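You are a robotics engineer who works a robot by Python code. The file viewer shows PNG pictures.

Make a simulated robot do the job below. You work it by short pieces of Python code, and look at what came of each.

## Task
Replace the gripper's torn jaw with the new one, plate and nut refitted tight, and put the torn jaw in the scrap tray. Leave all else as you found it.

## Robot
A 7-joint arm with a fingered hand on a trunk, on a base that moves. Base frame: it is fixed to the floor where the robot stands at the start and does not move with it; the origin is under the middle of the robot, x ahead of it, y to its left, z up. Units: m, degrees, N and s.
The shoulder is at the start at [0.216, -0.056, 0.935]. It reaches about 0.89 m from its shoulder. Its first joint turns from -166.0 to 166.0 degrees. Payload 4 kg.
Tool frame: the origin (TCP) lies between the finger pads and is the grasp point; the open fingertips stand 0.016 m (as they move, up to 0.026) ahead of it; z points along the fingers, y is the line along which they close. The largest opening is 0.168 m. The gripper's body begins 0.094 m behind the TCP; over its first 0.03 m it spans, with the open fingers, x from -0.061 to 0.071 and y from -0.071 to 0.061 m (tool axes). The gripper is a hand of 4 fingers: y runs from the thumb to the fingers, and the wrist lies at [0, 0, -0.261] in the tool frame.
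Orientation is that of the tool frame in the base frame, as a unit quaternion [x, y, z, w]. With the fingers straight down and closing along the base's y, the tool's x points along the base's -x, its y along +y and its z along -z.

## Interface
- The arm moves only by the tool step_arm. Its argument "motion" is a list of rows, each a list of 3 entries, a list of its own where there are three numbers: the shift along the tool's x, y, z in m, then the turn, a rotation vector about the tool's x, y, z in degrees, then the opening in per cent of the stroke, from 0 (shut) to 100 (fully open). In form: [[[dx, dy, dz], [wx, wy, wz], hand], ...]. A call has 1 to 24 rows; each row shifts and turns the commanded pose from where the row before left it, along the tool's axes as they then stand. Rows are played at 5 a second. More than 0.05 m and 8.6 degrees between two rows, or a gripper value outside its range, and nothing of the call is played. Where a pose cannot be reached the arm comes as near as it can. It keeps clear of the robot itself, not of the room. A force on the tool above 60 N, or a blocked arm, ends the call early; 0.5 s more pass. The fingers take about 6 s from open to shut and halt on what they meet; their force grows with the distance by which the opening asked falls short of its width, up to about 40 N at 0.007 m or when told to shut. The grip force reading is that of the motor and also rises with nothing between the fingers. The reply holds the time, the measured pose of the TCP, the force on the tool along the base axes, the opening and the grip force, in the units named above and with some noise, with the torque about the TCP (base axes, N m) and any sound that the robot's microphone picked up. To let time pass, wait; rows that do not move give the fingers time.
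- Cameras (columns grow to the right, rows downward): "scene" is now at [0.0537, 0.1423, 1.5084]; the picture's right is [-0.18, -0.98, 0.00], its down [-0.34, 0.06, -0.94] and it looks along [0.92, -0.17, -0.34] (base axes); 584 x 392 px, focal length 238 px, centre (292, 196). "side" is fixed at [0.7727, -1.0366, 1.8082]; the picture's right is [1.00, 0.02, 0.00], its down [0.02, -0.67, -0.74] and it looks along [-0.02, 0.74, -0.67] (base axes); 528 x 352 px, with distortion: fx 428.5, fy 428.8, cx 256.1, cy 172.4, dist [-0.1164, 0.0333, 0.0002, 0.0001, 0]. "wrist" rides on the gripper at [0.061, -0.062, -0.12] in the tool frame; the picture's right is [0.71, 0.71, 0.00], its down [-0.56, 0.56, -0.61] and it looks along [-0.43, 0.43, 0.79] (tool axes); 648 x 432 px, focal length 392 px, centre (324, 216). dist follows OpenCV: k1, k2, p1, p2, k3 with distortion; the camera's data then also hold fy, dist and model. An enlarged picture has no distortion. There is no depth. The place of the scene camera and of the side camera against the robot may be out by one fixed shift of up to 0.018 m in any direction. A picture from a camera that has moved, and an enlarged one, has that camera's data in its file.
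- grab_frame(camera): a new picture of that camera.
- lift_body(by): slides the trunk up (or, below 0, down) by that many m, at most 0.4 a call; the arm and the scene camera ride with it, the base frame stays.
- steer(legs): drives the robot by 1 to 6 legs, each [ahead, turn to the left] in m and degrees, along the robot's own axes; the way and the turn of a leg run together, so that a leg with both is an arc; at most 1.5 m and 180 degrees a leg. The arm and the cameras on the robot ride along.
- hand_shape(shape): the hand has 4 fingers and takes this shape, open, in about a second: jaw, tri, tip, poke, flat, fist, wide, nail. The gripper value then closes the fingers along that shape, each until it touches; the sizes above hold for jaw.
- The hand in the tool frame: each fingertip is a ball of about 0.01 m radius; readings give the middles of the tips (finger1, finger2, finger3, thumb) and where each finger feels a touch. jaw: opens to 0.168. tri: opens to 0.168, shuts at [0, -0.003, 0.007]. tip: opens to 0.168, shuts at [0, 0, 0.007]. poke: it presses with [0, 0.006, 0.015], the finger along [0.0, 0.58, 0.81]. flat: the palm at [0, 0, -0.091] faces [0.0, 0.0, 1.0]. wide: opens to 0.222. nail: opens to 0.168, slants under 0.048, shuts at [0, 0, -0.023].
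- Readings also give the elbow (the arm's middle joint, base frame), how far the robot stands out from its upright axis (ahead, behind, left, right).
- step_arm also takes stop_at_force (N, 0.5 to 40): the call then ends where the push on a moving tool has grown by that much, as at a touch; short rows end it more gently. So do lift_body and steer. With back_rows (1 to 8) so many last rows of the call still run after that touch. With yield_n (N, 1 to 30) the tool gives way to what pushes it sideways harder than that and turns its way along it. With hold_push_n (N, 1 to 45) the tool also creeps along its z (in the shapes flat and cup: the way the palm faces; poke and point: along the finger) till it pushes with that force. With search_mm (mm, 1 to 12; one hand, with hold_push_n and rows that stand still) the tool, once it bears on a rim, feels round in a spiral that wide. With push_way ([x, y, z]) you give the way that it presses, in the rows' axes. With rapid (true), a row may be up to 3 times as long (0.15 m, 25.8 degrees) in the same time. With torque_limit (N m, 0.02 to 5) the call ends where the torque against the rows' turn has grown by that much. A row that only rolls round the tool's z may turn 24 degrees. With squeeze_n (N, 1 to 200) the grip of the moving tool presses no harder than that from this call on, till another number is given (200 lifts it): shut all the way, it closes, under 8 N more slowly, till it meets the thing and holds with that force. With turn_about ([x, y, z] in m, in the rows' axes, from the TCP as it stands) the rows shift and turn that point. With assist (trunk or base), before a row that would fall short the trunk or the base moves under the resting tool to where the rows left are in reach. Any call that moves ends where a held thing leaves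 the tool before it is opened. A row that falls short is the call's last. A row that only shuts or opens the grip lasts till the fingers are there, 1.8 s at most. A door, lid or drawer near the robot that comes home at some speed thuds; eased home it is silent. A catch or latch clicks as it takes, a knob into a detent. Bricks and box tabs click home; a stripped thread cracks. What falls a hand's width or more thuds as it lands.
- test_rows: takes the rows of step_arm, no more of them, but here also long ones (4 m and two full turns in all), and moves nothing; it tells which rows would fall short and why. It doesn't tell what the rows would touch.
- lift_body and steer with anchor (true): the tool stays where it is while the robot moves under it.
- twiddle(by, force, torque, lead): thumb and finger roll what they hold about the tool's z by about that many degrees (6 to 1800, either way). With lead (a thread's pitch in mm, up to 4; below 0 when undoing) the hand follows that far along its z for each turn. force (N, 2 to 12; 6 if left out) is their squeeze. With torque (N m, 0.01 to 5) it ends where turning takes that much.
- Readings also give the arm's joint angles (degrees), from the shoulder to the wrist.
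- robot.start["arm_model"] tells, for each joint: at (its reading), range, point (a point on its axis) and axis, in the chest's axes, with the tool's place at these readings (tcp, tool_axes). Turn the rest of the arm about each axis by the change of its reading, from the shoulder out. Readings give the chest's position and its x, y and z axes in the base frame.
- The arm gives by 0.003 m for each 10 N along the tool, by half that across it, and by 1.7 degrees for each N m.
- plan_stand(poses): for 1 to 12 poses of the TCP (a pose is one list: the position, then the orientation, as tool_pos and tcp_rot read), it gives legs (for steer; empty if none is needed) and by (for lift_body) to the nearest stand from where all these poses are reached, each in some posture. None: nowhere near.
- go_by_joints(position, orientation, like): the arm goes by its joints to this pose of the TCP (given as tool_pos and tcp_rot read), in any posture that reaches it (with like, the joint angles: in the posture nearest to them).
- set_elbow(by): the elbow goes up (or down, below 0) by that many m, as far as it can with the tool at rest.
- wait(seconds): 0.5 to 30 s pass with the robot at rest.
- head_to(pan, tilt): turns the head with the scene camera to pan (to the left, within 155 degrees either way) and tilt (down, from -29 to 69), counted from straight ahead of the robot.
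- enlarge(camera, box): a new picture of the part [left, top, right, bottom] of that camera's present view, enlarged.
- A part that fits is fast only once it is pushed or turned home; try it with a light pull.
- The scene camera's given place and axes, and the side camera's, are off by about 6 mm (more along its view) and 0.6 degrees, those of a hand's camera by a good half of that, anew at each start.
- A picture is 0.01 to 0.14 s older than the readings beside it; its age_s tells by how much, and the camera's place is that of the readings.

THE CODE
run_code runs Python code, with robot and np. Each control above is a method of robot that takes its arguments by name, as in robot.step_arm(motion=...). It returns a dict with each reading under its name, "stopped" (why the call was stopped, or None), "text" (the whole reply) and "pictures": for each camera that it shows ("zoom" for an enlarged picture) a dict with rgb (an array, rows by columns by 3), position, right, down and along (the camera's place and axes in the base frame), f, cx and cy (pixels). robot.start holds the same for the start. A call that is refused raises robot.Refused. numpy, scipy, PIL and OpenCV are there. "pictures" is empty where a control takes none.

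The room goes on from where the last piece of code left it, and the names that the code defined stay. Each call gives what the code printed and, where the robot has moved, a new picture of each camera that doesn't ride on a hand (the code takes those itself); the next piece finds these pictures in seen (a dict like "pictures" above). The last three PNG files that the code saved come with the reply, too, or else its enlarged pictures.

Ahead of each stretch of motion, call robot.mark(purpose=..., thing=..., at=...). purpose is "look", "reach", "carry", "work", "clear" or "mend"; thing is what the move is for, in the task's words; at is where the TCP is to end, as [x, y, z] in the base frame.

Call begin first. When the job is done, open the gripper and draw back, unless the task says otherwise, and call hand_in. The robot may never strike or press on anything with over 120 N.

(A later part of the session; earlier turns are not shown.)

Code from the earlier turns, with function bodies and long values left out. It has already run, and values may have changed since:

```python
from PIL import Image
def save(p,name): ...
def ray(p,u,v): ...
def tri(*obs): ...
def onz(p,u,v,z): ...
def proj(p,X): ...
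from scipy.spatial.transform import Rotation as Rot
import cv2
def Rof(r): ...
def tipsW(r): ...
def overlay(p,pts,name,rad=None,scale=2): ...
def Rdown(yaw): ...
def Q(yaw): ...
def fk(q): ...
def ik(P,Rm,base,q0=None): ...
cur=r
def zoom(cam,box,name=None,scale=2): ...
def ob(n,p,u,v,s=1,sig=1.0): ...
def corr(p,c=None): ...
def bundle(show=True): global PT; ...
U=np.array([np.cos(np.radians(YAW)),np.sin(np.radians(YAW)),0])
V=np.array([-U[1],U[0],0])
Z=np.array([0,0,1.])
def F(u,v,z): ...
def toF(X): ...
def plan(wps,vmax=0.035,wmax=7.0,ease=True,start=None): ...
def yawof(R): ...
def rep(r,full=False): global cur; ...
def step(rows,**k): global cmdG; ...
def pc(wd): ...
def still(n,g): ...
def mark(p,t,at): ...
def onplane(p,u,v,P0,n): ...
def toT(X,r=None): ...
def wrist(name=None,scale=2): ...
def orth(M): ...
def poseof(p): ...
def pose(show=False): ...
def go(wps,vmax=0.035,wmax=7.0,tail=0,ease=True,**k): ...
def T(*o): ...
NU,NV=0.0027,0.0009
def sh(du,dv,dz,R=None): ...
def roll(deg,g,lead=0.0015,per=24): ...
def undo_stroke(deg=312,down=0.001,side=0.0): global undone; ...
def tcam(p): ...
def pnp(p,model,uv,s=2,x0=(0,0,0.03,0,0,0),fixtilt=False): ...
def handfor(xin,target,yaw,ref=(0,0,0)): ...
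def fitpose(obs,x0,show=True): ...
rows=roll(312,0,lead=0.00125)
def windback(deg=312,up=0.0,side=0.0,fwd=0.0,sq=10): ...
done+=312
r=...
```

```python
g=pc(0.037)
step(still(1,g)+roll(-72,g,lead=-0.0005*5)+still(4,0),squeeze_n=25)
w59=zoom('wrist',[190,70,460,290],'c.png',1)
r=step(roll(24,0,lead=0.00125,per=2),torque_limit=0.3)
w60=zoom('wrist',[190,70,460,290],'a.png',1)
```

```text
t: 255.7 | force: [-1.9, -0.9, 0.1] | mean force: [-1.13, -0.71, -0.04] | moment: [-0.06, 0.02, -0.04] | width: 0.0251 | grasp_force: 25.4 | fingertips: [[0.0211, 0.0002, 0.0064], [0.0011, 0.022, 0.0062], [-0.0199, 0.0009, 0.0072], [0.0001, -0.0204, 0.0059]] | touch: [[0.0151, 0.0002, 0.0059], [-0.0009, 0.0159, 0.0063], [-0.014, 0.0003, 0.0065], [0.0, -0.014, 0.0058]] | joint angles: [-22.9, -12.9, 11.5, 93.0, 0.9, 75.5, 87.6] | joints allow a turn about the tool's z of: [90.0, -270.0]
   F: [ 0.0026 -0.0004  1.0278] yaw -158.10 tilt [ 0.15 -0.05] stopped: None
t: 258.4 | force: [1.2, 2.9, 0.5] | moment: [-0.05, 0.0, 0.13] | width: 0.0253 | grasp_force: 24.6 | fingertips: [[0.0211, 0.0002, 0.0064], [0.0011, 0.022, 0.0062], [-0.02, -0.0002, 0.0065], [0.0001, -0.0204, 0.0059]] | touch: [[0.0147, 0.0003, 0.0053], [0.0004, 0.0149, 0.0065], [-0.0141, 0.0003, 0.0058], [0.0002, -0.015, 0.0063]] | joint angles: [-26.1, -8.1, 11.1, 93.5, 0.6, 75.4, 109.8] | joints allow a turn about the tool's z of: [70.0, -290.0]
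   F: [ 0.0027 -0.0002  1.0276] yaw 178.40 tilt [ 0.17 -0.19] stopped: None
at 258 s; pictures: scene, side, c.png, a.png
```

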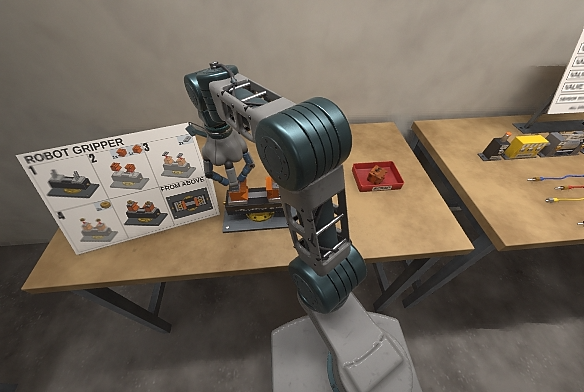

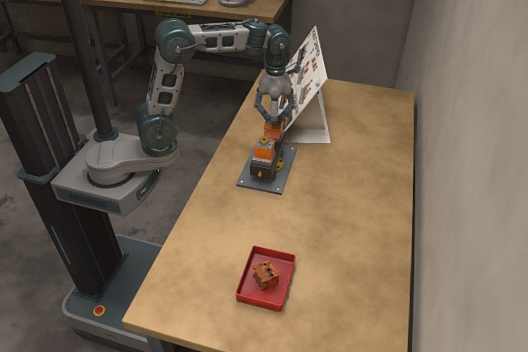

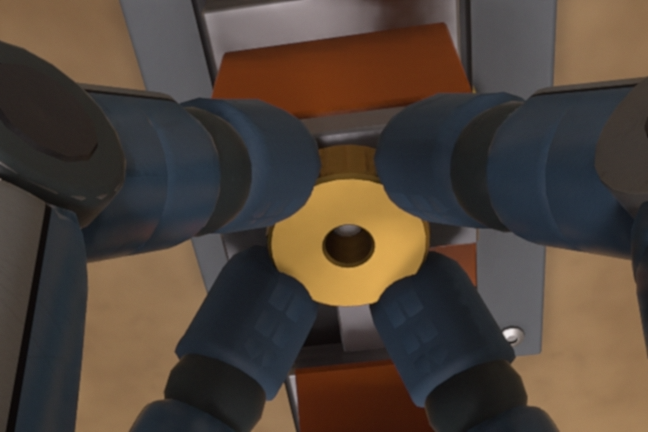

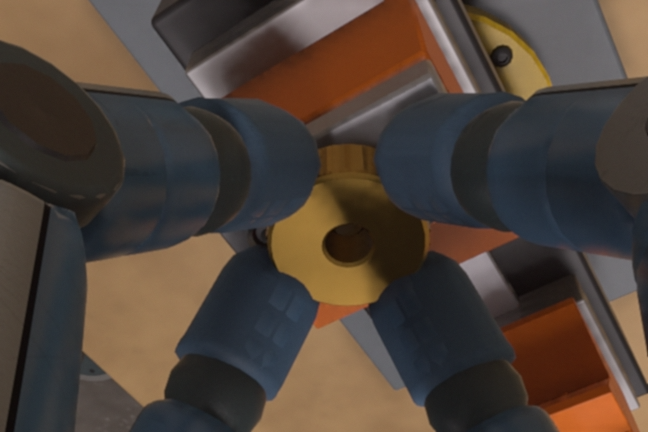

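```python
r=step(roll(45,0,lead=0.00125,per=2.5),torque_limit=0.22)
w61=zoom('wrist',[190,70,460,290],'a.png',1)
z36=zoom('side',[245,95,305,140],'c.png')
```

```text
t: 263.0 | force: [0.2, 2.7, -1.2] | moment: [-0.03, 0.01, 0.26] | width: 0.0256 | grasp_force: 25.0 | fingertips: [[0.0211, 0.0002, 0.0064], [0.0002, 0.0217, 0.0047], [-0.02, -0.0002, 0.0065], [0.0001, -0.0204, 0.0059]] | touch: [[0.0153, 0.0004, 0.0057], [0.0001, 0.016, 0.0061], [-0.0143, -0.0001, 0.0065], [0.0004, -0.0138, 0.0062]] | joint angles: [-30.4, -2.2, 11.0, 93.7, 1.1, 75.2, 136.7] | joints allow a turn about the tool's z of: [40.0, -320.0] | stopped in row 13: the torque grew by the amount asked; the commanded pose is now the measured one
   F: [0.0029 0.0018 1.0258] yaw 149.40 tilt [ 0.34 -0.23] stopped: stopped in row 13: the torque grew by the amount asked; the commanded pose is now the measured one
at 263 s; pictures: scene, side, a.png, c.png
```

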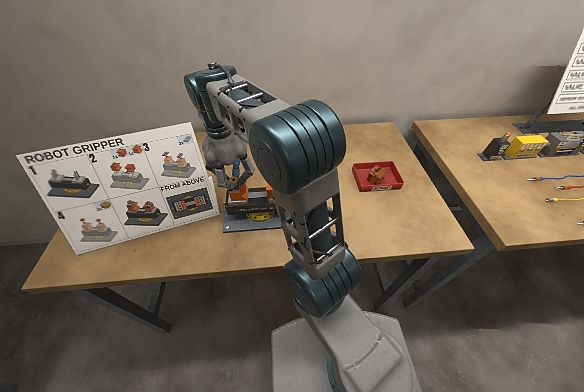

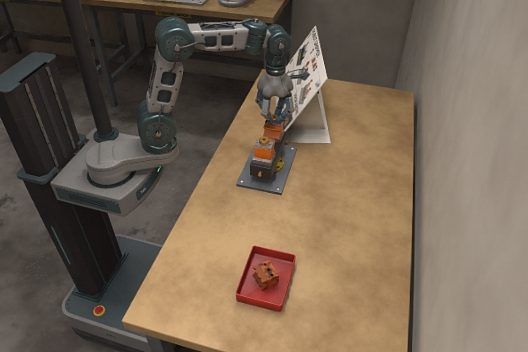

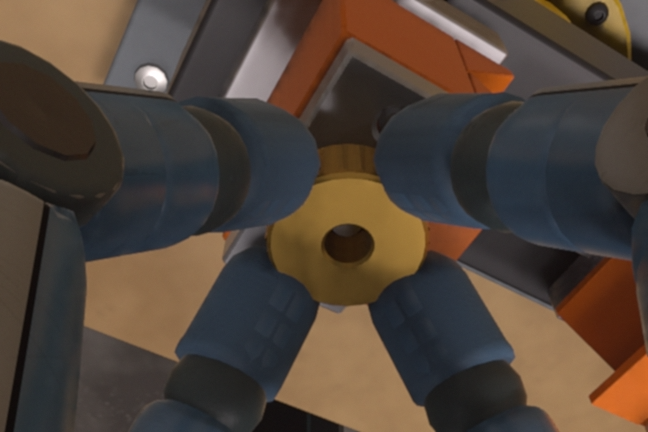

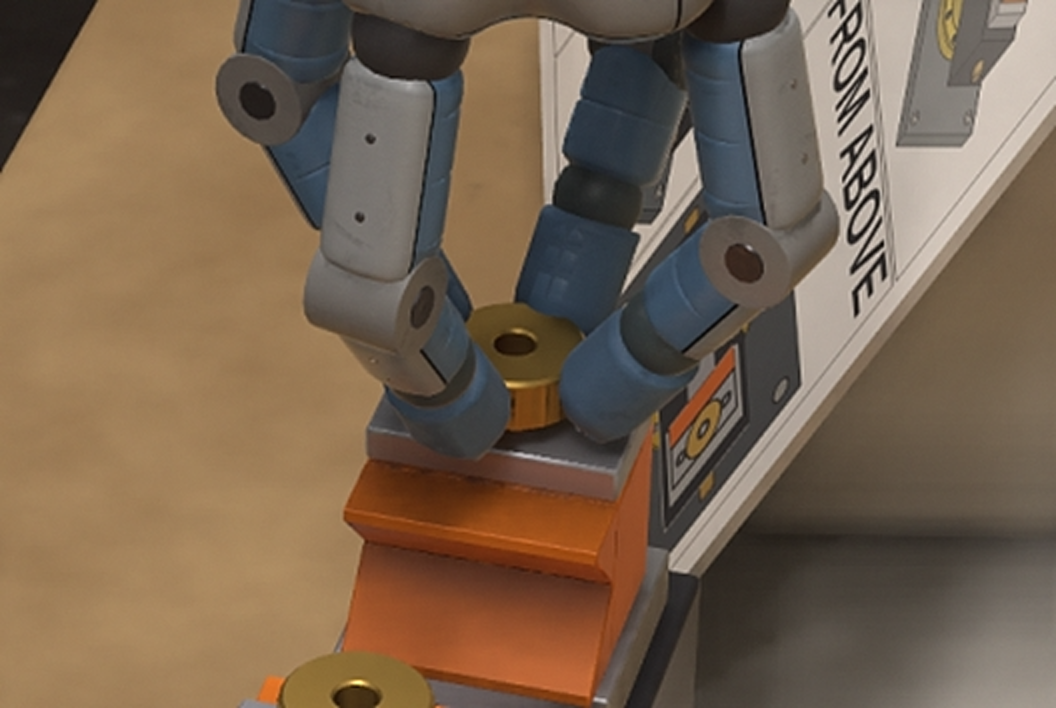

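```python
r=step(roll(10,0,lead=0.0,per=1.0),torque_limit=0.27)
print(r['text'])
w62=zoom('wrist',[190,70,460,290],'a.png',1)
```

```text
t: 267.4 | force: [-0.9, -0.3, 0.0] | moment: [-0.02, 0.01, 0.5] | width: 0.0253 | grasp_force: 25.3 | fingertips: [[0.0211, 0.0002, 0.0064], [0.0002, 0.0217, 0.0047], [-0.02, -0.0002, 0.0065], [0.0001, -0.0204, 0.0059]] | touch: [[0.0149, 0.0004, 0.0067], [-0.0003, 0.0149, 0.0053], [-0.0134, 0.0004, 0.0064], [-0.0006, -0.0143, 0.0058]] | joint angles: [-31.8, -0.2, 11.1, 93.5, 1.2, 75.5, 145.8] | joints allow a turn about the tool's z of: [30.0, -330.0]
   F: [0.0029 0.0019 1.0259] yaw 139.65 tilt [ 0.2  -0.36] stopped: None
t: 267.4
tool_pos: [0.8178, 0.1016, 1.0259]
tcp_rot: [0.939, -0.345, 0.002, 0.003]
force: [-0.9, -0.3, 0.0]
moment: [-0.02, 0.01, 0.5]
width: 0.0253
grasp_force: 25.3
shape: jaw
fingertips: [[0.0211, 0.0002, 0.0064], [0.0002, 0.0217, 0.0047], [-0.02, -0.0002, 0.0065], [0.0001, -0.0204, 0.0059]]
touch: [[0.0149, 0.0004, 0.0067], [-0.0003, 0.0149, 0.0053], [-0.0134, 0.0004, 0.0064], [-0.0006, -0.0143, 0.0058]]
joint angles: [-31.8, -0.2, 11.1, 93.5, 1.2, 75.5, 145.8]
elbow: [0.5415, 0.0252, 1.3245]
joints allow a turn about the tool's z of: [30.0, -330.0]
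trunk travel left (down, up): [-0.559, 0.031]
robot x, y, heading: [0.2429, -0.0327, -15.3]
stands out: [0.626, 0.255, 0.352, 0.267]
chest position: [0.2426, -0.0326, 1.0742]
chest axes: [[0.9638, -0.2665, -0.0001], [0.2665, 0.9638, -0.0001], [0.0002, 0.0001, 1.0]]
head pan, tilt: [-5.1, 50.1]
at 267 s; pictures: scene, side, a.png
```

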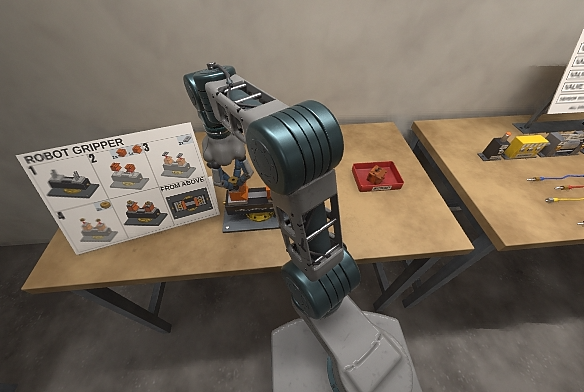

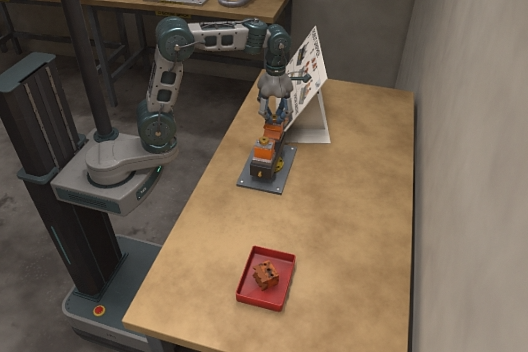

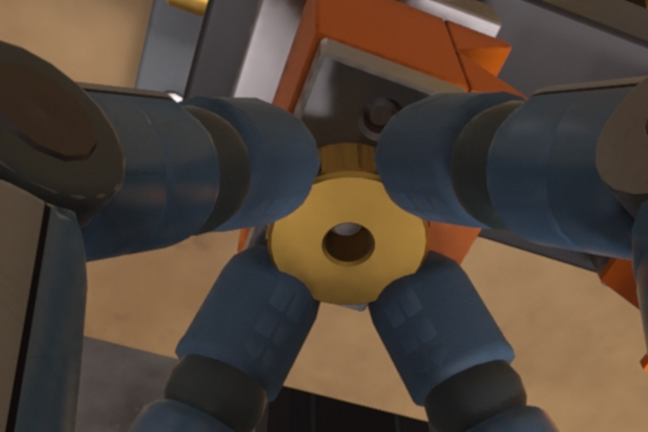

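```python
ims=[]
for p in (w59,w60,w61,w62):
    a=np.asarray(p['rgb'])[135:190,310:385].astype(float);a=np.clip(a*2.0,0,255).astype(np.uint8)
    ims.append(cv2.resize(a,None,fx=8,fy=4,interpolation=cv2.INTER_CUBIC))
Image.fromarray(np.vstack(ims)).save('a.png')
s46=zoom('scene',[5,110,245,270],'b.png')
z37=zoom('side',[225,15,365,155],'c.png')
```

```text
at 267 s; pictures: a.png, b.png, c.png
```

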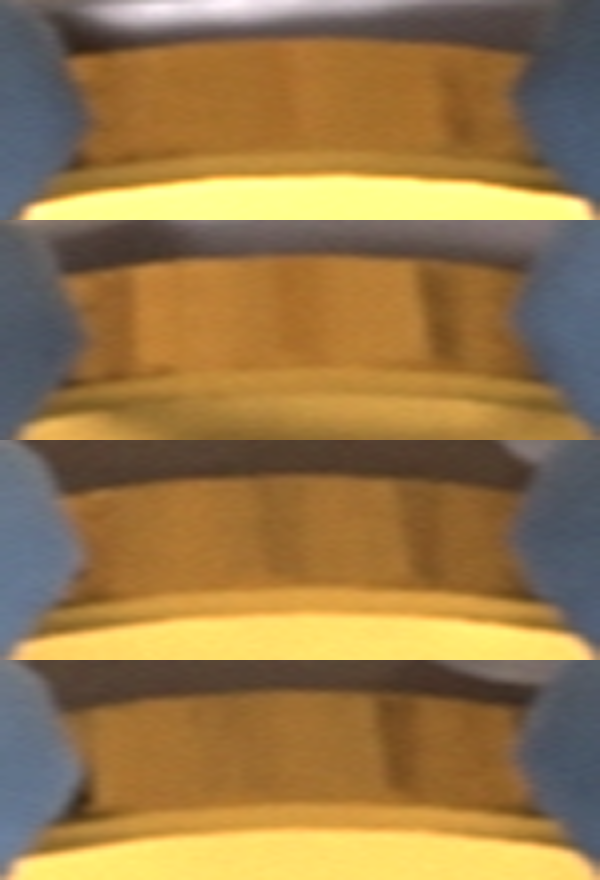

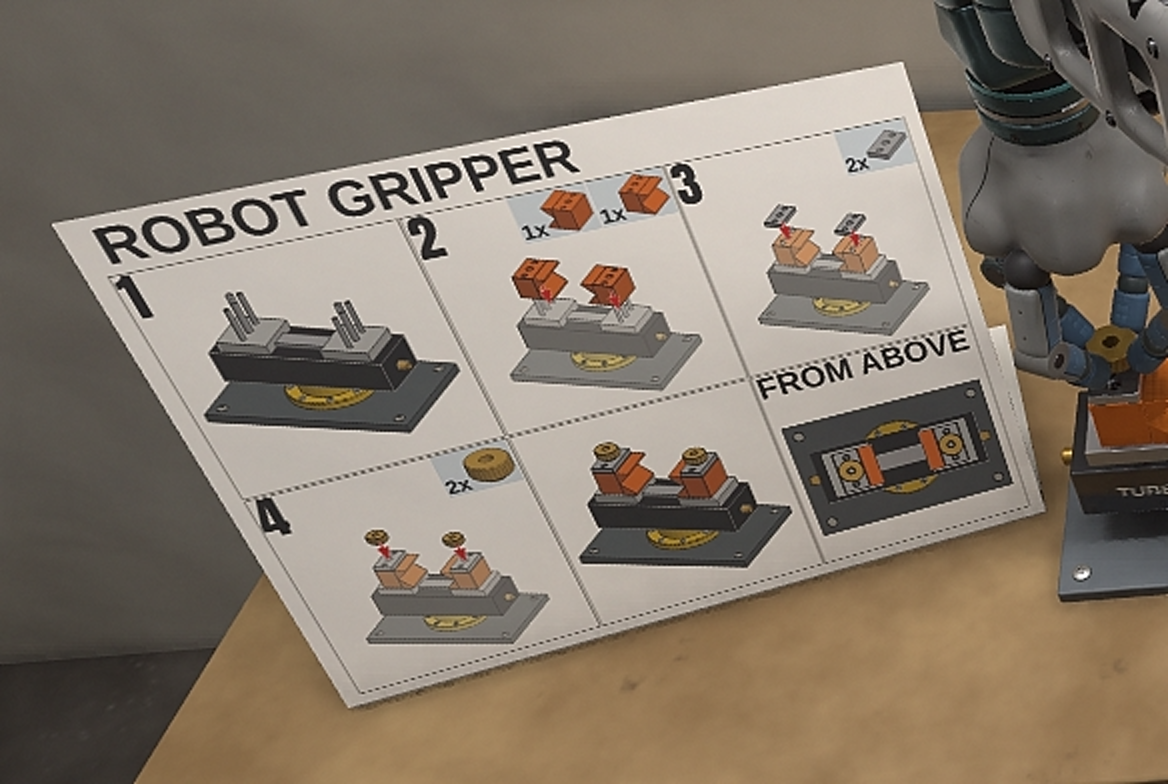

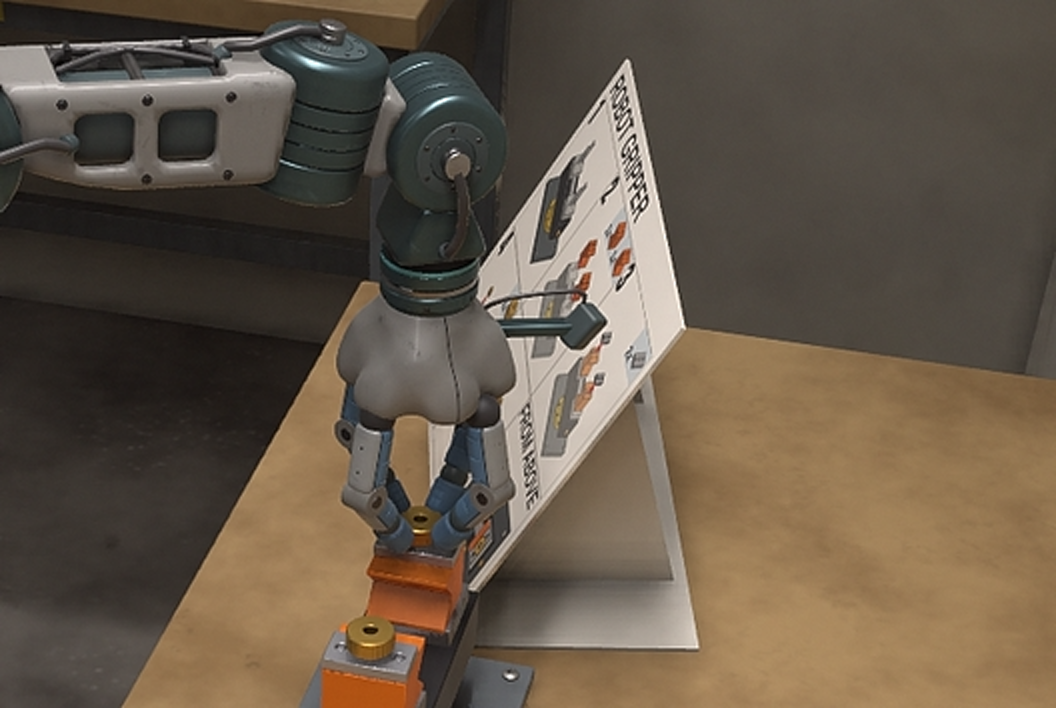

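```python
r=step(roll(8,0,lead=0.0,per=1.0),torque_limit=0.17)
print([l for l in r['text'].split('\n') if 'sound' in l or 'hear' in l or 'crack' in l])
w63=zoom('wrist',[190,70,460,290],'b.png',1)
ims=[]
for p in (w61,w62,w63):
    a=np.asarray(p['rgb'])[135:190,310:385].astype(float);a=np.clip(a*2.0,0,255).astype(np.uint8)
    ims.append(cv2.resize(a,None,fx=8,fy=4,interpolation=cv2.INTER_CUBIC))
Image.fromarray(np.vstack(ims)).save('a.png')
```

```text
t: 269.6 | force: [-0.7, -2.1, 0.4] | moment: [0.03, 0.01, 0.59] | width: 0.0253 | grasp_force: 24.9 | fingertips: [[0.0218, 0.0001, 0.0059], [-0.0001, 0.0213, 0.0058], [-0.02, -0.0002, 0.0065], [0.0001, -0.0204, 0.0059]] | touch: [[0.0149, 0.0008, 0.0062], [-0.0001, 0.0149, 0.0063], [-0.0145, -0.0011, 0.0059], [0.0011, -0.014, 0.0058]] | joint angles: [-32.9, 1.3, 11.3, 93.2, 1.2, 75.7, 152.8] | joints allow a turn about the tool's z of: [20.0, -340.0]
   F: [0.003  0.0019 1.0259] yaw 132.20 tilt [-0.05 -0.34] stopped: None
[]
at 270 s; pictures: scene, side, b.png, a.png
```

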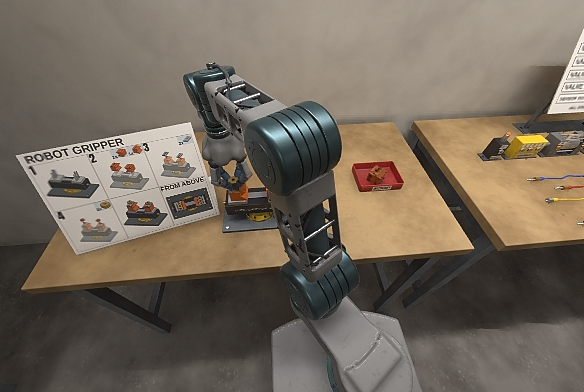

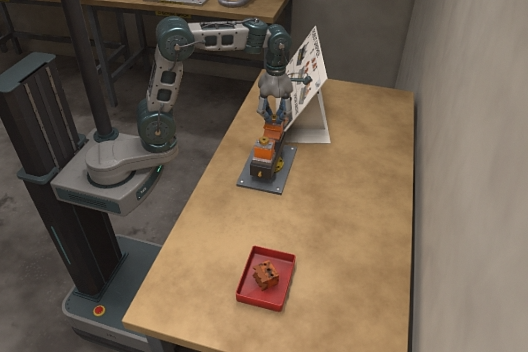

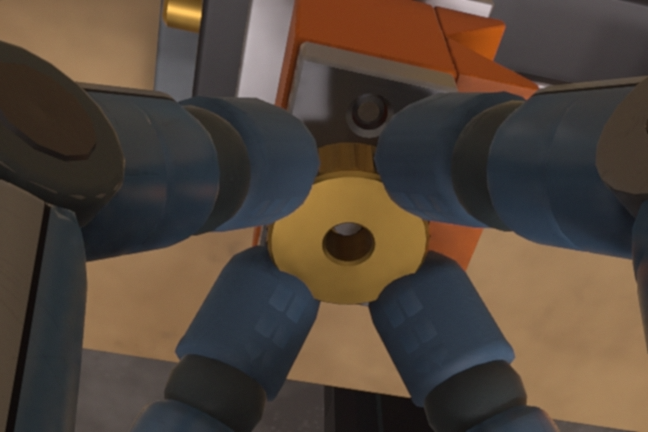

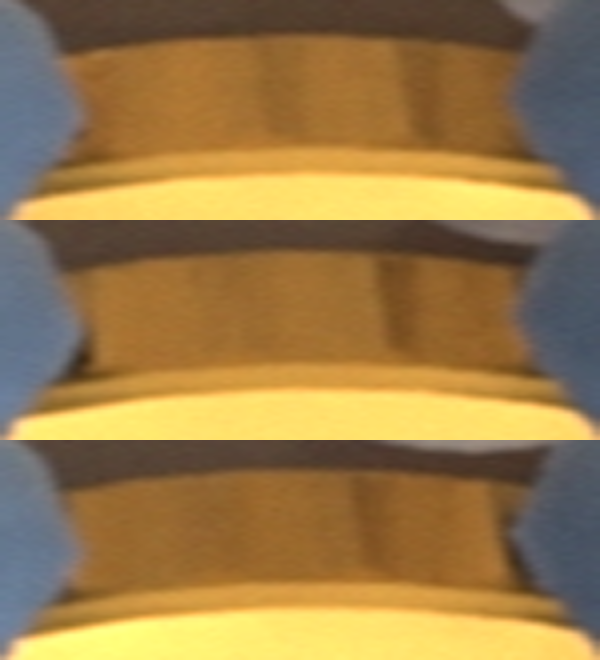

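```python
base=(0.2432,-0.0325,-15.46,1.0745)
qn=np.array(cur['joint angles'])
def frameF(a): return np.array([U,V,Z]).T@np.array(a)
def board(th):
    Rz=Rot.from_euler('z',th,degrees=True).as_matrix()
    return [frameF(Rz@np.array(a)) for a in ([0,1,0],[-0.5,0,-0.866],[-0.866,0,0.5])]  # along, down, front normal
C1=F(0.1461,0.1136,1.1255);C0=F(0.0382,0.0843,1.1255)
def gpose(t,al,lean,sgn,depth=0.022):
    ev,ed,n=board(15*t);C=C0+t*(C1-C0)
    a=np.radians(al);l=np.radians(lean)
    zin=ev*np.sin(a)+ed*np.cos(a)
    z=zin*np.cos(l)-n*np.sin(l);y=sgn*(n*np.cos(l)+zin*np.sin(l))
    R=np.array([np.cross(y,z),y,z]).T
    return C+depth*(ev+ed)-0.002*n-0.006*z,orth(R)
for sgn in (1,-1):
  for al in (20,35,50,65):
    for lean in (20,30,40):
        out=[]
        for t in (1,0):
            P,R=gpose(t,al,lean,sgn)
            best=None
            for q0 in ([-40,5,20,60,0,80,-120 if sgn>0 else 60],[-20,-20,30,60,-60,60,-60 if sgn>0 else 120]):
                q,e=ik(P,R,base,np.array(q0,float))
                if best is None or e<best[1]-1e-3: best=(q,e)
            out.append((np.round(best[0]).astype(int).tolist(),round(best[1],1)))
        print(sgn,al,lean,*out)
```

```text
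1 20 20 ([-22, -1, 40, 48, -68, 68, -93], np.float64(113.8)) ([-21, -2, 32, 54, -84, 68, -63], np.float64(45.2))
1 20 30 ([-23, -3, 38, 46, -56, 72, -101], np.float64(74.5)) ([-24, -3, 27, 57, -70, 74, -73], np.float64(14.1))
1 20 40 ([-23, -5, 38, 43, -45, 75, -109], np.float64(33.8)) ([-35, 2, 11, 80, -20, 70, -116], np.float64(0.0))
1 35 20 ([-16, -1, 46, 40, -82, 54, -76], np.float64(89.0)) ([-12, -8, 33, 53, -84, 57, -59], np.float64(6.0))
1 35 30 ([-18, -1, 43, 41, -74, 59, -81], np.float64(54.5)) ([-23, 1, 15, 80, -54, 57, -88], np.float64(0.0))
1 35 40 ([-19, -3, 40, 41, -64, 63, -87], np.float64(18.8)) ([-31, 4, 3, 94, -29, 54, -105], np.float64(0.0))
1 50 20 ([-11, -3, 50, 37, -84, 42, -70], np.float64(56.9)) ([-18, 6, 16, 88, -66, 40, -86], np.float64(0.0))
1 50 30 ([-14, -1, 48, 35, -80, 47, -70], np.float64(25.1)) ([-23, 7, 5, 100, -50, 39, -94], np.float64(0.0))
1 50 40 ([-8, -13, 37, 52, -57, 49, -86], np.float64(0.0)) ([-29, 7, -4, 108, -32, 37, -99], np.float64(0.0))
1 65 20 ([-6, -6, 55, 34, -84, 30, -67], np.float64(21.7)) ([-21, 14, 10, 108, -64, 21, -96], np.float64(0.0))
1 65 30 ([-5, -10, 43, 53, -70, 33, -78], np.float64(0.0)) ([-24, 13, 0, 116, -51, 20, -97], np.float64(0.0))
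1 65 40 ([-21, 8, 26, 79, -55, 29, -94], np.float64(0.0)) ([-29, 11, -9, 122, -35, 19, -96], np.float64(0.0))
-1 20 20 ([-22, -1, 40, 48, -68, 68, 87], np.float64(113.8)) ([-21, -2, 32, 54, -84, 68, 117], np.float64(45.2))
-1 20 30 ([-23, -3, 38, 46, -56, 72, 79], np.float64(74.5)) ([-24, -3, 27, 57, -70, 74, 107], np.float64(14.0))
-1 20 40 ([-23, -5, 38, 43, -45, 75, 71], np.float64(33.8)) ([-35, 2, 11, 80, -20, 70, 64], np.float64(0.0))
-1 35 20 ([-16, -1, 46, 40, -82, 54, 104], np.float64(89.0)) ([-12, -8, 33, 53, -84, 57, 121], np.float64(6.0))
-1 35 30 ([-18, -1, 43, 41, -74, 59, 99], np.float64(54.4)) ([-23, 1, 15, 80, -54, 57, 92], np.float64(0.0))
-1 35 40 ([-19, -3, 40, 41, -64, 63, 93], np.float64(18.7)) ([-31, 4, 3, 94, -29, 54, 75], np.float64(0.0))
-1 50 20 ([-11, -3, 50, 37, -84, 42, 110], np.float64(56.9)) ([-18, 6, 16, 88, -66, 40, 94], np.float64(0.0))
-1 50 30 ([-14, -1, 48, 35, -80, 47, 110], np.float64(25.1)) ([-23, 7, 5, 100, -50, 39, 86], np.float64(0.0))
-1 50 40 ([-8, -13, 36, 52, -57, 49, 94], np.float64(0.0)) ([-29, 7, -4, 108, -32, 37, 81], np.float64(0.0))
-1 65 20 ([-6, -6, 55, 34, -84, 30, 113], np.float64(21.6)) ([-21, 14, 10, 108, -64, 21, 84], np.float64(0.0))
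-1 65 30 ([-5, -10, 43, 53, -70, 33, 102], np.float64(0.0)) ([-24, 13, 0, 116, -51, 20, 83], np.float64(0.0))
-1 65 40 ([-21, 8, 26, 79, -55, 29, 86], np.float64(0.0)) ([-29, 11, -9, 122, -35, 19, 84], np.float64(0.0))
at 270 s; pictures: none, as the robot has not moved
```

```python
b2=(0.2432+0.08*0.9638,-0.0325-0.08*0.2665,-15.46,1.0745)
for al,lean in [(45,25),(45,28),(50,25),(50,28)]:
    print(al,lean,[(np.round(q).astype(int).tolist(),round(e,1)) for q,e in [ik(*gpose(t,al,lean,-1),b2,np.array([-25,0,25,70,-60,55,100.])) for t in (1,0.5,0)]])
mark('clear','nut',F(NU,-0.035,1.12))
g=pc(0.042)
step(still(2,g))
w64=zoom('wrist',[190,70,460,290],'a.png',1)
P,R=pose()
go([(P+0.035*Z,R,g),(F(NU,-0.035,1.12),Rdown(-215),g)],vmax=0.03)
z38=zoom('side',[238,108,304,168],'c.png')
s47=zoom('scene',[205,160,285,210],'b.png')
```

```text
45 25 [([-12, -7, 40, 46, -84, 50, 111], np.float64(11.9)), ([-20, 2, 15, 86, -65, 46, 93], np.float64(0.0)), ([-23, 2, -4, 108, -53, 43, 90], np.float64(0.0))]
45 28 [([-14, -5, 40, 45, -84, 52, 113], np.float64(2.3)), ([-21, 2, 11, 90, -59, 46, 89], np.float64(0.0)), ([-25, 3, -7, 110, -48, 43, 88], np.float64(0.0))]
50 25 [([-10, -9, 41, 46, -84, 46, 112], np.float64(0.3)), ([-19, 3, 12, 93, -62, 40, 89], np.float64(0.0)), ([-22, 4, -6, 114, -53, 37, 88], np.float64(0.0))]
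50 28 [([-17, 1, 31, 63, -75, 46, 99], np.float64(0.0)), ([-21, 3, 8, 97, -57, 40, 87], np.float64(0.0)), ([-24, 4, -9, 116, -48, 37, 87], np.float64(0.0))]
t: 270.9 | force: [-0.5, -0.3, -0.5] | mean force: [-0.3, -0.37, -0.73] | moment: [-0.03, 0.0, -0.01] | width: 0.0441 | grasp_force: 0.1 | fingertips: [[0.0306, -0.0006, 0.0064], [0.0004, 0.031, 0.0052], [-0.0313, 0.0001, 0.0075], [-0.0001, -0.0304, 0.0062]] | joint angles: [-33.1, 1.6, 11.1, 93.2, 1.2, 75.9, 154.1] | joints allow a turn about the tool's z of: [20.0, -340.0]
   F: [0.0014 0.0031 1.0285] yaw 130.71 tilt [ 0.04 -0.47] stopped: None
t: 273.1 | force: [-0.1, -0.3, -0.1] | moment: [-0.02, -0.02, 0.0] | width: 0.0441 | grasp_force: 0.2 | fingertips: [[0.0306, -0.0006, 0.0064], [0.0004, 0.031, 0.0052], [-0.0313, 0.0001, 0.0075], [-0.0001, -0.0304, 0.0062]] | joint angles: [-28.1, -0.1, 7.2, 80.0, 0.6, 92.4, 137.3] | joints allow a turn about the tool's z of: [40.0, -320.0]
   F: [ 0.0044 -0.0347  1.12  ] yaw 144.83 tilt [0.36 0.33] stopped: None
   true F: [ 0.0034 -0.0349  1.119 ] yaw 145.04 tilt [0.35 0.25]
at 273 s; pictures: scene, side, a.png, c.png, b.png
```

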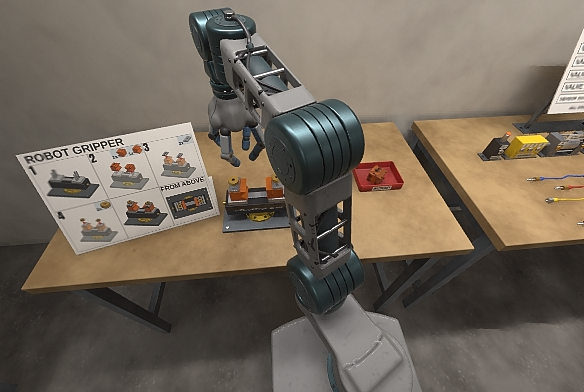

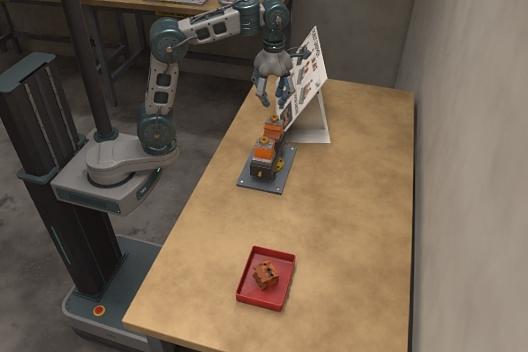

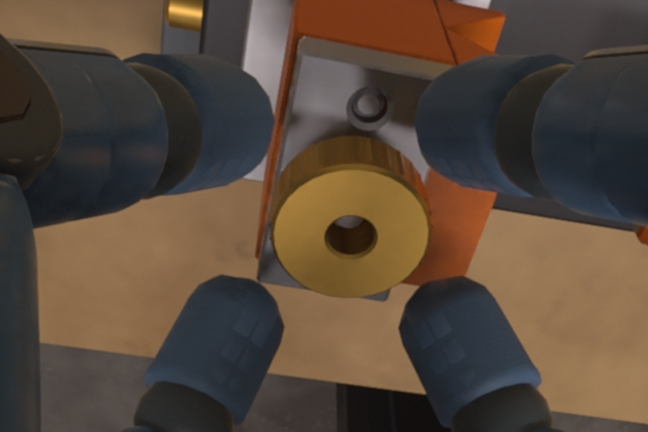

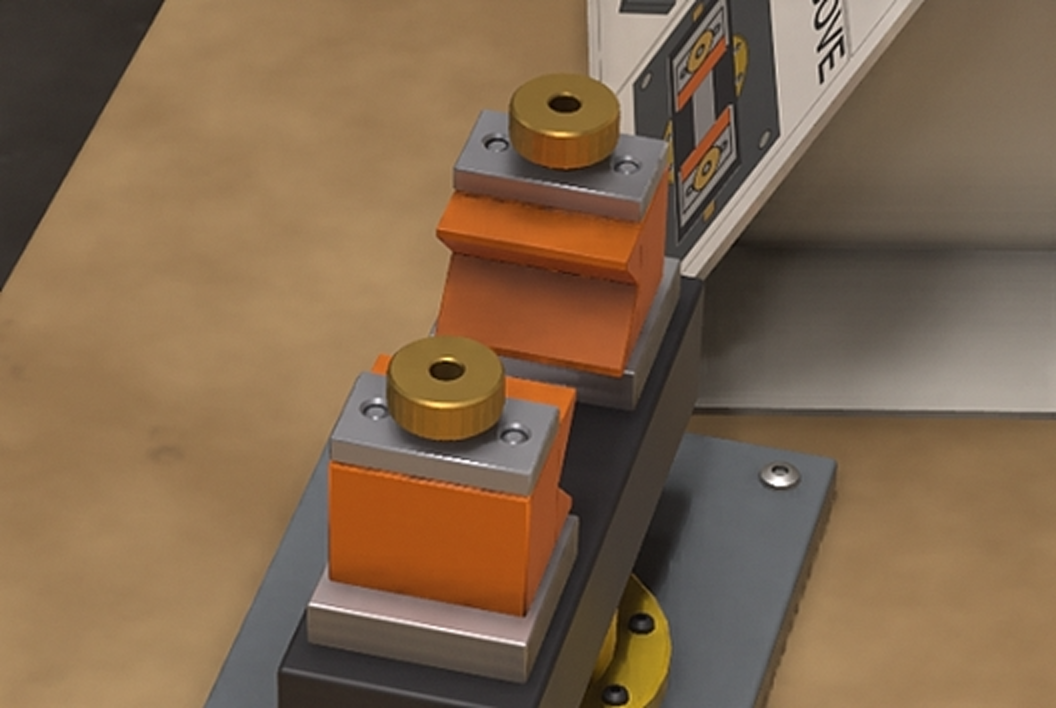

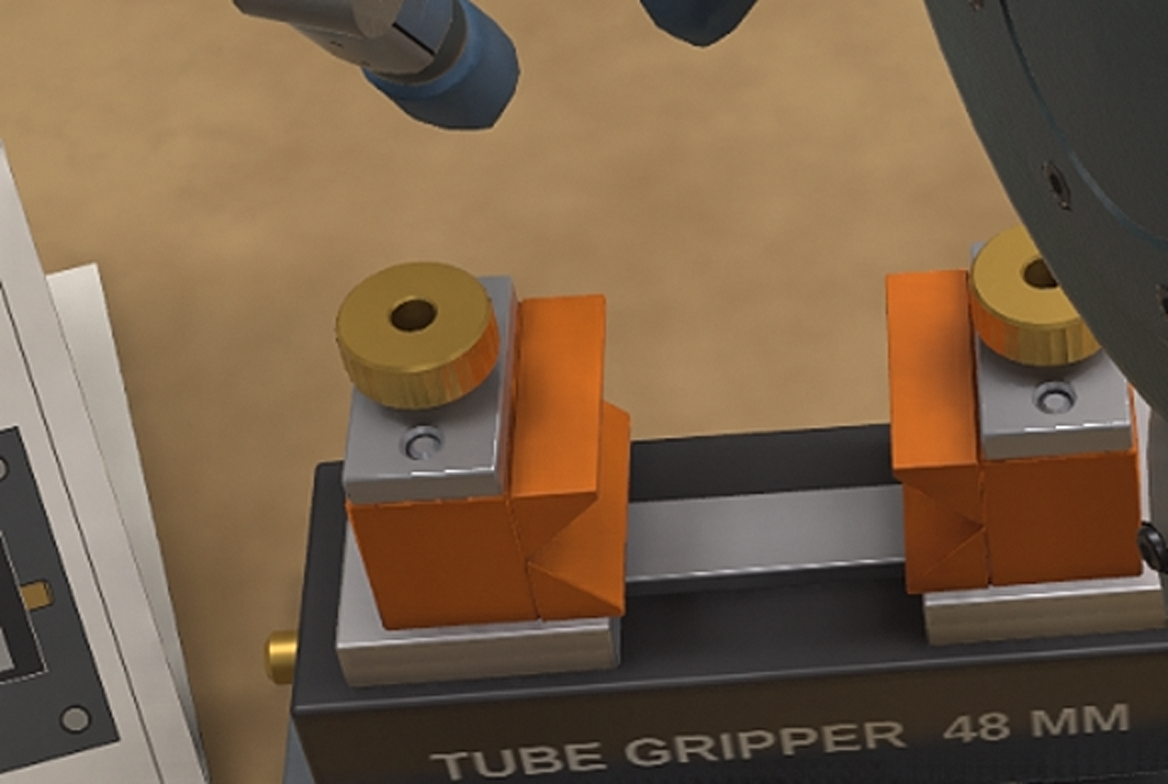

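```python
sc=dict(seen['scene']);sc['cam']='scene'
for uv in [(272,331),(300,316),(340,308)]: print('platform',[np.round(toF(onz(corr(sc),*uv,z)),3) for z in (0.86,0.91)])
print('table edge',toF(onz(corr(sc),300,266,0.861)))
assert toF(onz(corr(sc),340,308,0.86))[0]+0.10<toF(onz(corr(sc),300,266,0.861))[0]-0.015
AL,LE=48,26
Pg,Rg=gpose(1,AL,LE,-1,0.024)
mark('mend','instruction stand',Pg)
rep(robot.hand_shape(shape='tip'));cmdG=100
rep(robot.steer(legs=[[0.10,0]],stop_at_force=10),True)
ev,ed,n=board(15);zin=ev*np.sin(np.radians(AL))+ed*np.cos(np.radians(AL))
Ppre=Pg-0.075*zin;print(toF(Ppre),toF(Pg))
g=pc(0.05)
P,R=pose();rows=plan([(Ppre,Rg,g),(Pg,Rg,g)],0.02,5,start=(P,R,g));print(len(rows),robot.test_rows(motion=rows)['text'])
```

```text
platform [array([-0.361, -0.085,  0.86 ]), array([-0.371, -0.087,  0.91 ])]
platform [array([-0.335, -0.157,  0.86 ]), array([-0.346, -0.154,  0.91 ])]
platform [array([-0.326, -0.262,  0.86 ]), array([-0.337, -0.251,  0.91 ])]
table edge [-0.2037 -0.1722  0.861 ]
t: 274.0 | force: [-0.1, 0.3, -0.7] | moment: [0.03, 0.01, 0.02] | width: 0.1658 | grasp_force: 0.1 | fingertips: [[0.1151, 0.0001, -0.0048], [0.0003, 0.0917, 0.0065], [-0.1152, 0.0005, -0.0062], [0.0, -0.0919, 0.0077]] | joint angles: [-28.1, -0.2, 7.2, 79.9, 0.7, 92.4, 137.2]
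   F: [ 0.0044 -0.0346  1.1202] yaw 144.83 tilt [0.35 0.21] stopped: None
t: 276.5
tool_pos: [0.9037, 0.0386, 1.1189]
tcp_rot: [0.953, -0.303, 0.003, -0.003]
force: [0.4, -0.3, -0.6]
moment: [0.0, -0.01, 0.0]
width: 0.168
grasp_force: 0.0
shape: tip
fingertips: [[0.1229, 0.0002, -0.0119], [0.0, 0.0929, 0.0072], [-0.1241, 0.0002, -0.0123], [-0.0009, -0.0926, 0.0067]]
joint angles: [-28.1, -0.2, 7.2, 79.9, 0.7, 92.4, 137.2]
elbow: [0.6253, -0.0277, 1.3295]
trunk travel left (down, up): [-0.559, 0.031]
robot x, y, heading: [0.3365, -0.0617, -15.6]
stands out: [0.652, 0.255, 0.348, 0.267]
chest position: [0.3361, -0.0582, 1.0744]
chest axes: [[0.9637, -0.2671, -0.0003], [0.2671, 0.9637, -0.0001], [0.0003, 0.0, 1.0]]
head pan, tilt: [-5.1, 50.1]
   F: [ 0.1022 -0.0367  1.1189] yaw 144.73 tilt [0.36 0.33] stopped: None
[0.1692 0.0828 1.1516] [0.1306 0.1301 1.1082]
Traceback (most recent call last):
  File "code84", line 13, in <module>
    P,R=pose();rows=plan([(Ppre,Rg,g),(Pg,Rg,g)],0.02,5,start=(P,R,g));print(len(rows),robot.test_rows(motion=rows)['text'])
                                                                                       ~~~~~~~~~~~~~~~^^^^^^^^^^^^^
Refused: the rows must be a list of 1 to 24 entries
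at 276 s; pictures: scene, side
```

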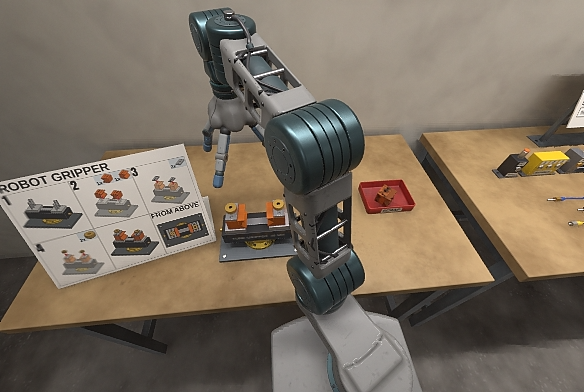

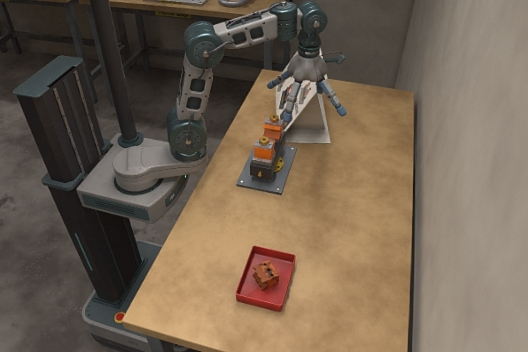

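```python
def handpts(P,R,op=0.05,spread=0.124):
    S=[]
    def seg(a,b,r):
        for t in np.linspace(0,1,6): S.append((np.array(a)*(1-t)+np.array(b)*t,r))
    zt=-0.013 if spread>0.11 else 0.005
    for s in (1,-1):
        seg((s*0.04,0,-0.1),(s*spread,0,zt),0.012)
        k=0.067+(op-0.05)*0.15
        seg((0,s*0.04,-0.1),(0,s*k,-0.04),0.012);seg((0,s*k,-0.04),(0,s*(op/2+0.0094),0.007),0.0105)
    S+=[(np.array([0,0,-0.13]),0.062),(np.array([0.072,-0.072,-0.14]),0.025),(np.array([0,0,-0.26]),0.06)]
    return [(P+R@a,r) for a,r in S]
def clear(P,R,t=1,op=0.05,spread=0.124):
    ev,ed,n=board(15*t);C=C0+t*(C1-C0);db=[];df=[]
    for X,r in handpts(P,R,op,spread):
        d=X-C;a=np.array([d@ev,d@ed,d@n]);db.append(np.linalg.norm(a-np.clip(a,[0,0,-0.004],[0.42,0.3,0]))-r)
        f=toF(X);df.append(np.linalg.norm(f-np.clip(f,[-0.03,-0.145,0.86],[0.035,0.02,1.025]))-r)
    return round(min(db)*1000),round(min(df)*1000)
def along(rows,P,R):
    out=[]
    for s,wv,gg in rows:
        P=P+R@np.array(s);R=R@Rot.from_rotvec(wv,degrees=True).as_matrix();out.append((P,R))
    return out
P,R=pose()
rv=Rot.from_matrix(R.T@Rg).as_rotvec();print(np.degrees(rv))
Rmid=R@Rot.from_rotvec(rv*0.8).as_matrix()
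Ppre=Pg-0.06*zin
wps=[(F(0.135,0.015,1.17),Rmid,g),(Ppre,Rg,g)]
rows=plan(wps,0.02,7.5,start=(P,R,g))
rows2=plan([(Pg,Rg,g)],0.03,7.5,start=(Ppre,Rg,g))
print(len(rows),[clear(*a) for a in along(rows+rows2,P,R)])
print(robot.test_rows(motion=rows+rows2)['text'])
for t in (1,0.5,0):
    Pt,Rt=gpose(t,AL,LE,-1,0.024);print(t,clear(Pt,Rt,t),clear(Pt,Rt,t,spread=0.098))
```

```text
[ 44.444   17.756  -96.1925]
17 [(85, 96), (86, 97), (89, 97), (92, 96), (92, 95), (90, 93), (90, 91), (89, 89), (89, 87), (90, 85), (90, 84), (91, 87), (77, 85), (60, 86), (44, 91), (27, 98), (20, 103), (18, 93), (18, 72), (18, 63)]
would fall short: row 13, 14, 15, 16, 19, 20 (row 13: joint 4, 6 at its end (1 is at the shoulder); short by 0.009 m and 3.0 degrees; another posture of the arm reaches the last pose; with assist the robot looks for a place from which the rows are in reach)
fingertips at the last pose, as now bent (base frame): [[1.02, 0.267, 1.197], [1.061, 0.167, 1.084], [0.927, 0.101, 1.037], [0.889, 0.227, 1.121]]
1 (18, 63) (18, 77)
0.5 (18, 4) (18, 27)
0 (18, 1) (18, 15)
at 276 s; pictures: scene, side
```

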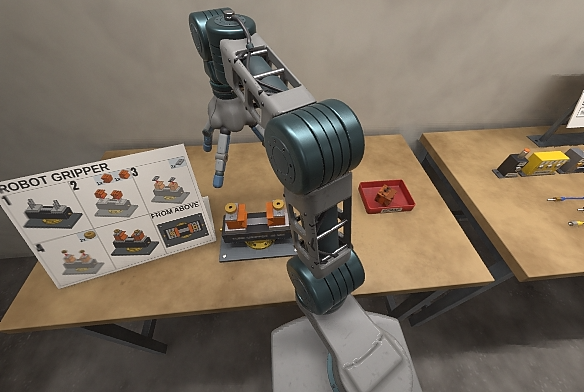

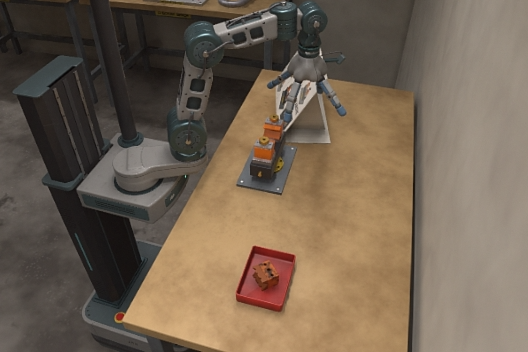

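```python
P,R=pose()
cands={}
for AL,LE in [(35,32),(40,30),(48,30),(55,28),(60,26),(60,30)]:
    Pg,Rg=gpose(1,AL,LE,-1,0.021)
    zin=ev*np.sin(np.radians(AL))+ed*np.cos(np.radians(AL))
    Ppre=Pg-0.05*ev
    # turn first about the vertical with a forward lean, the side lean last
    zt=Rg[:,2];tilt=np.cross([0,0,-1],zt);tilt=tilt/np.linalg.norm(tilt)*np.arccos(-zt[2])
    yw=yawof(Rot.from_rotvec(-tilt).as_matrix()@Rg)
    Rm1=Rot.from_rotvec(-np.radians(18)*V).as_matrix()@Rdown(145+0.45*((yw-145)%360))
    wps=[(F(0.12,-0.005,1.125),Rm1,g),(Ppre,Rg,g)]
    rows=plan(wps,0.02,7,start=(P,R,g));rows2=plan([(Pg,Rg,g)],0.03,7.5,start=(Ppre,Rg,g))
    cl=np.array([clear(*a) for a in along(rows+rows2,P,R)]).min(0)
    cands[AL,LE]=(wps,Pg,Rg,Ppre)
    print(AL,LE,len(rows),cl,[(clear(*gpose(t,AL,LE,-1,0.021),t),clear(*gpose(t,AL,LE,-1,0.021),t,spread=0.098)) for t in (0.4,0)])
    if len(rows+rows2)<=24: print('    ',robot.test_rows(motion=rows+rows2)['text'].split('\n')[0][:150])
```

```text
35 32 18 [16 55] [((16, 25), (16, 27)), ((16, 24), (16, 22))]
     would fall short: row 18 (row 18: joint 5 at its end (1 is at the shoulder); short by 0.004 m and 2.0 degrees; another posture of the arm reaches the 
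40 30 18 [17 51] [((17, 16), (17, 23)), ((17, 16), (17, 17))]
     every row is in reach
48 30 18 [17 43] [((17, 4), (17, 21)), ((17, 4), (17, 15))]
     every row is in reach
55 28 18 [17 37] [((17, -3), (17, 25)), ((17, -6), (17, 19))]
     every row is in reach
60 26 18 [18 32] [((18, 2), (17, 31)), ((18, -3), (17, 25))]
     every row is in reach
60 30 18 [17 31] [((17, 2), (17, 31)), ((17, -3), (17, 25))]
     every row is in reach
at 276 s; pictures: scene, side
```

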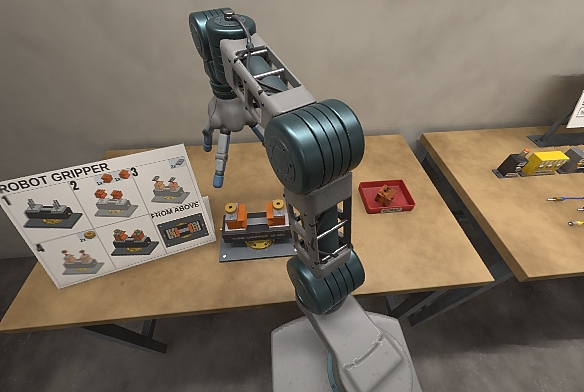

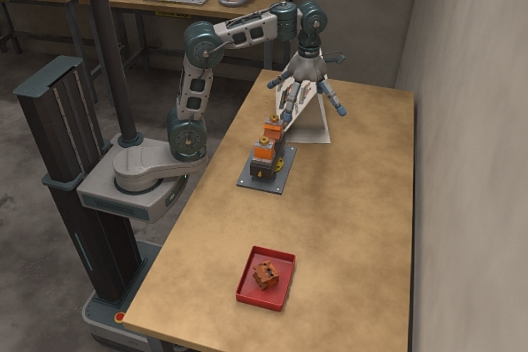

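```python
AL,LE=40,30
wps,Pg,Rg,Ppre=cands[AL,LE]
mark('mend','instruction stand',Pg)
go(wps,vmax=0.02,wmax=7,tail=1)
print(toF(Ppre),Rot.from_matrix(Rof(cur).T@Rg).as_rotvec(degrees=True))
w65=wrist();overlay(corr(w65),[C1,Pg],'a.png',None,2)
z39=zoom('side',[235,25,385,165],'c.png')
s48=zoom('scene',[130,90,310,250],'b.png')
```

```text
t: 280.9 | force: [0.7, -0.3, -0.5] | moment: [0.0, -0.01, -0.01] | width: 0.0512 | grasp_force: 0.1 | fingertips: [[0.1239, 0.0, -0.0134], [0.0, 0.0339, 0.0053], [-0.1234, 0.0003, -0.013], [0.0, -0.0346, 0.0064]] | joint angles: [-12.8, -3.3, 32.2, 54.6, -83.7, 55.9, 106.2] | joints allow a turn about the tool's z of: [0.0, 0.0]
   F: [0.1443 0.0814 1.1107] yaw -109.17 tilt [-2.55 32.39] stopped: None
   true F: [0.1446 0.081  1.1108] yaw -109.07 tilt [-2.63 32.43]
[0.1454 0.0799 1.1113] [ 0.0849 -0.1066 -0.3285]
at 281 s; pictures: scene, side, a.png, c.png, b.png
```

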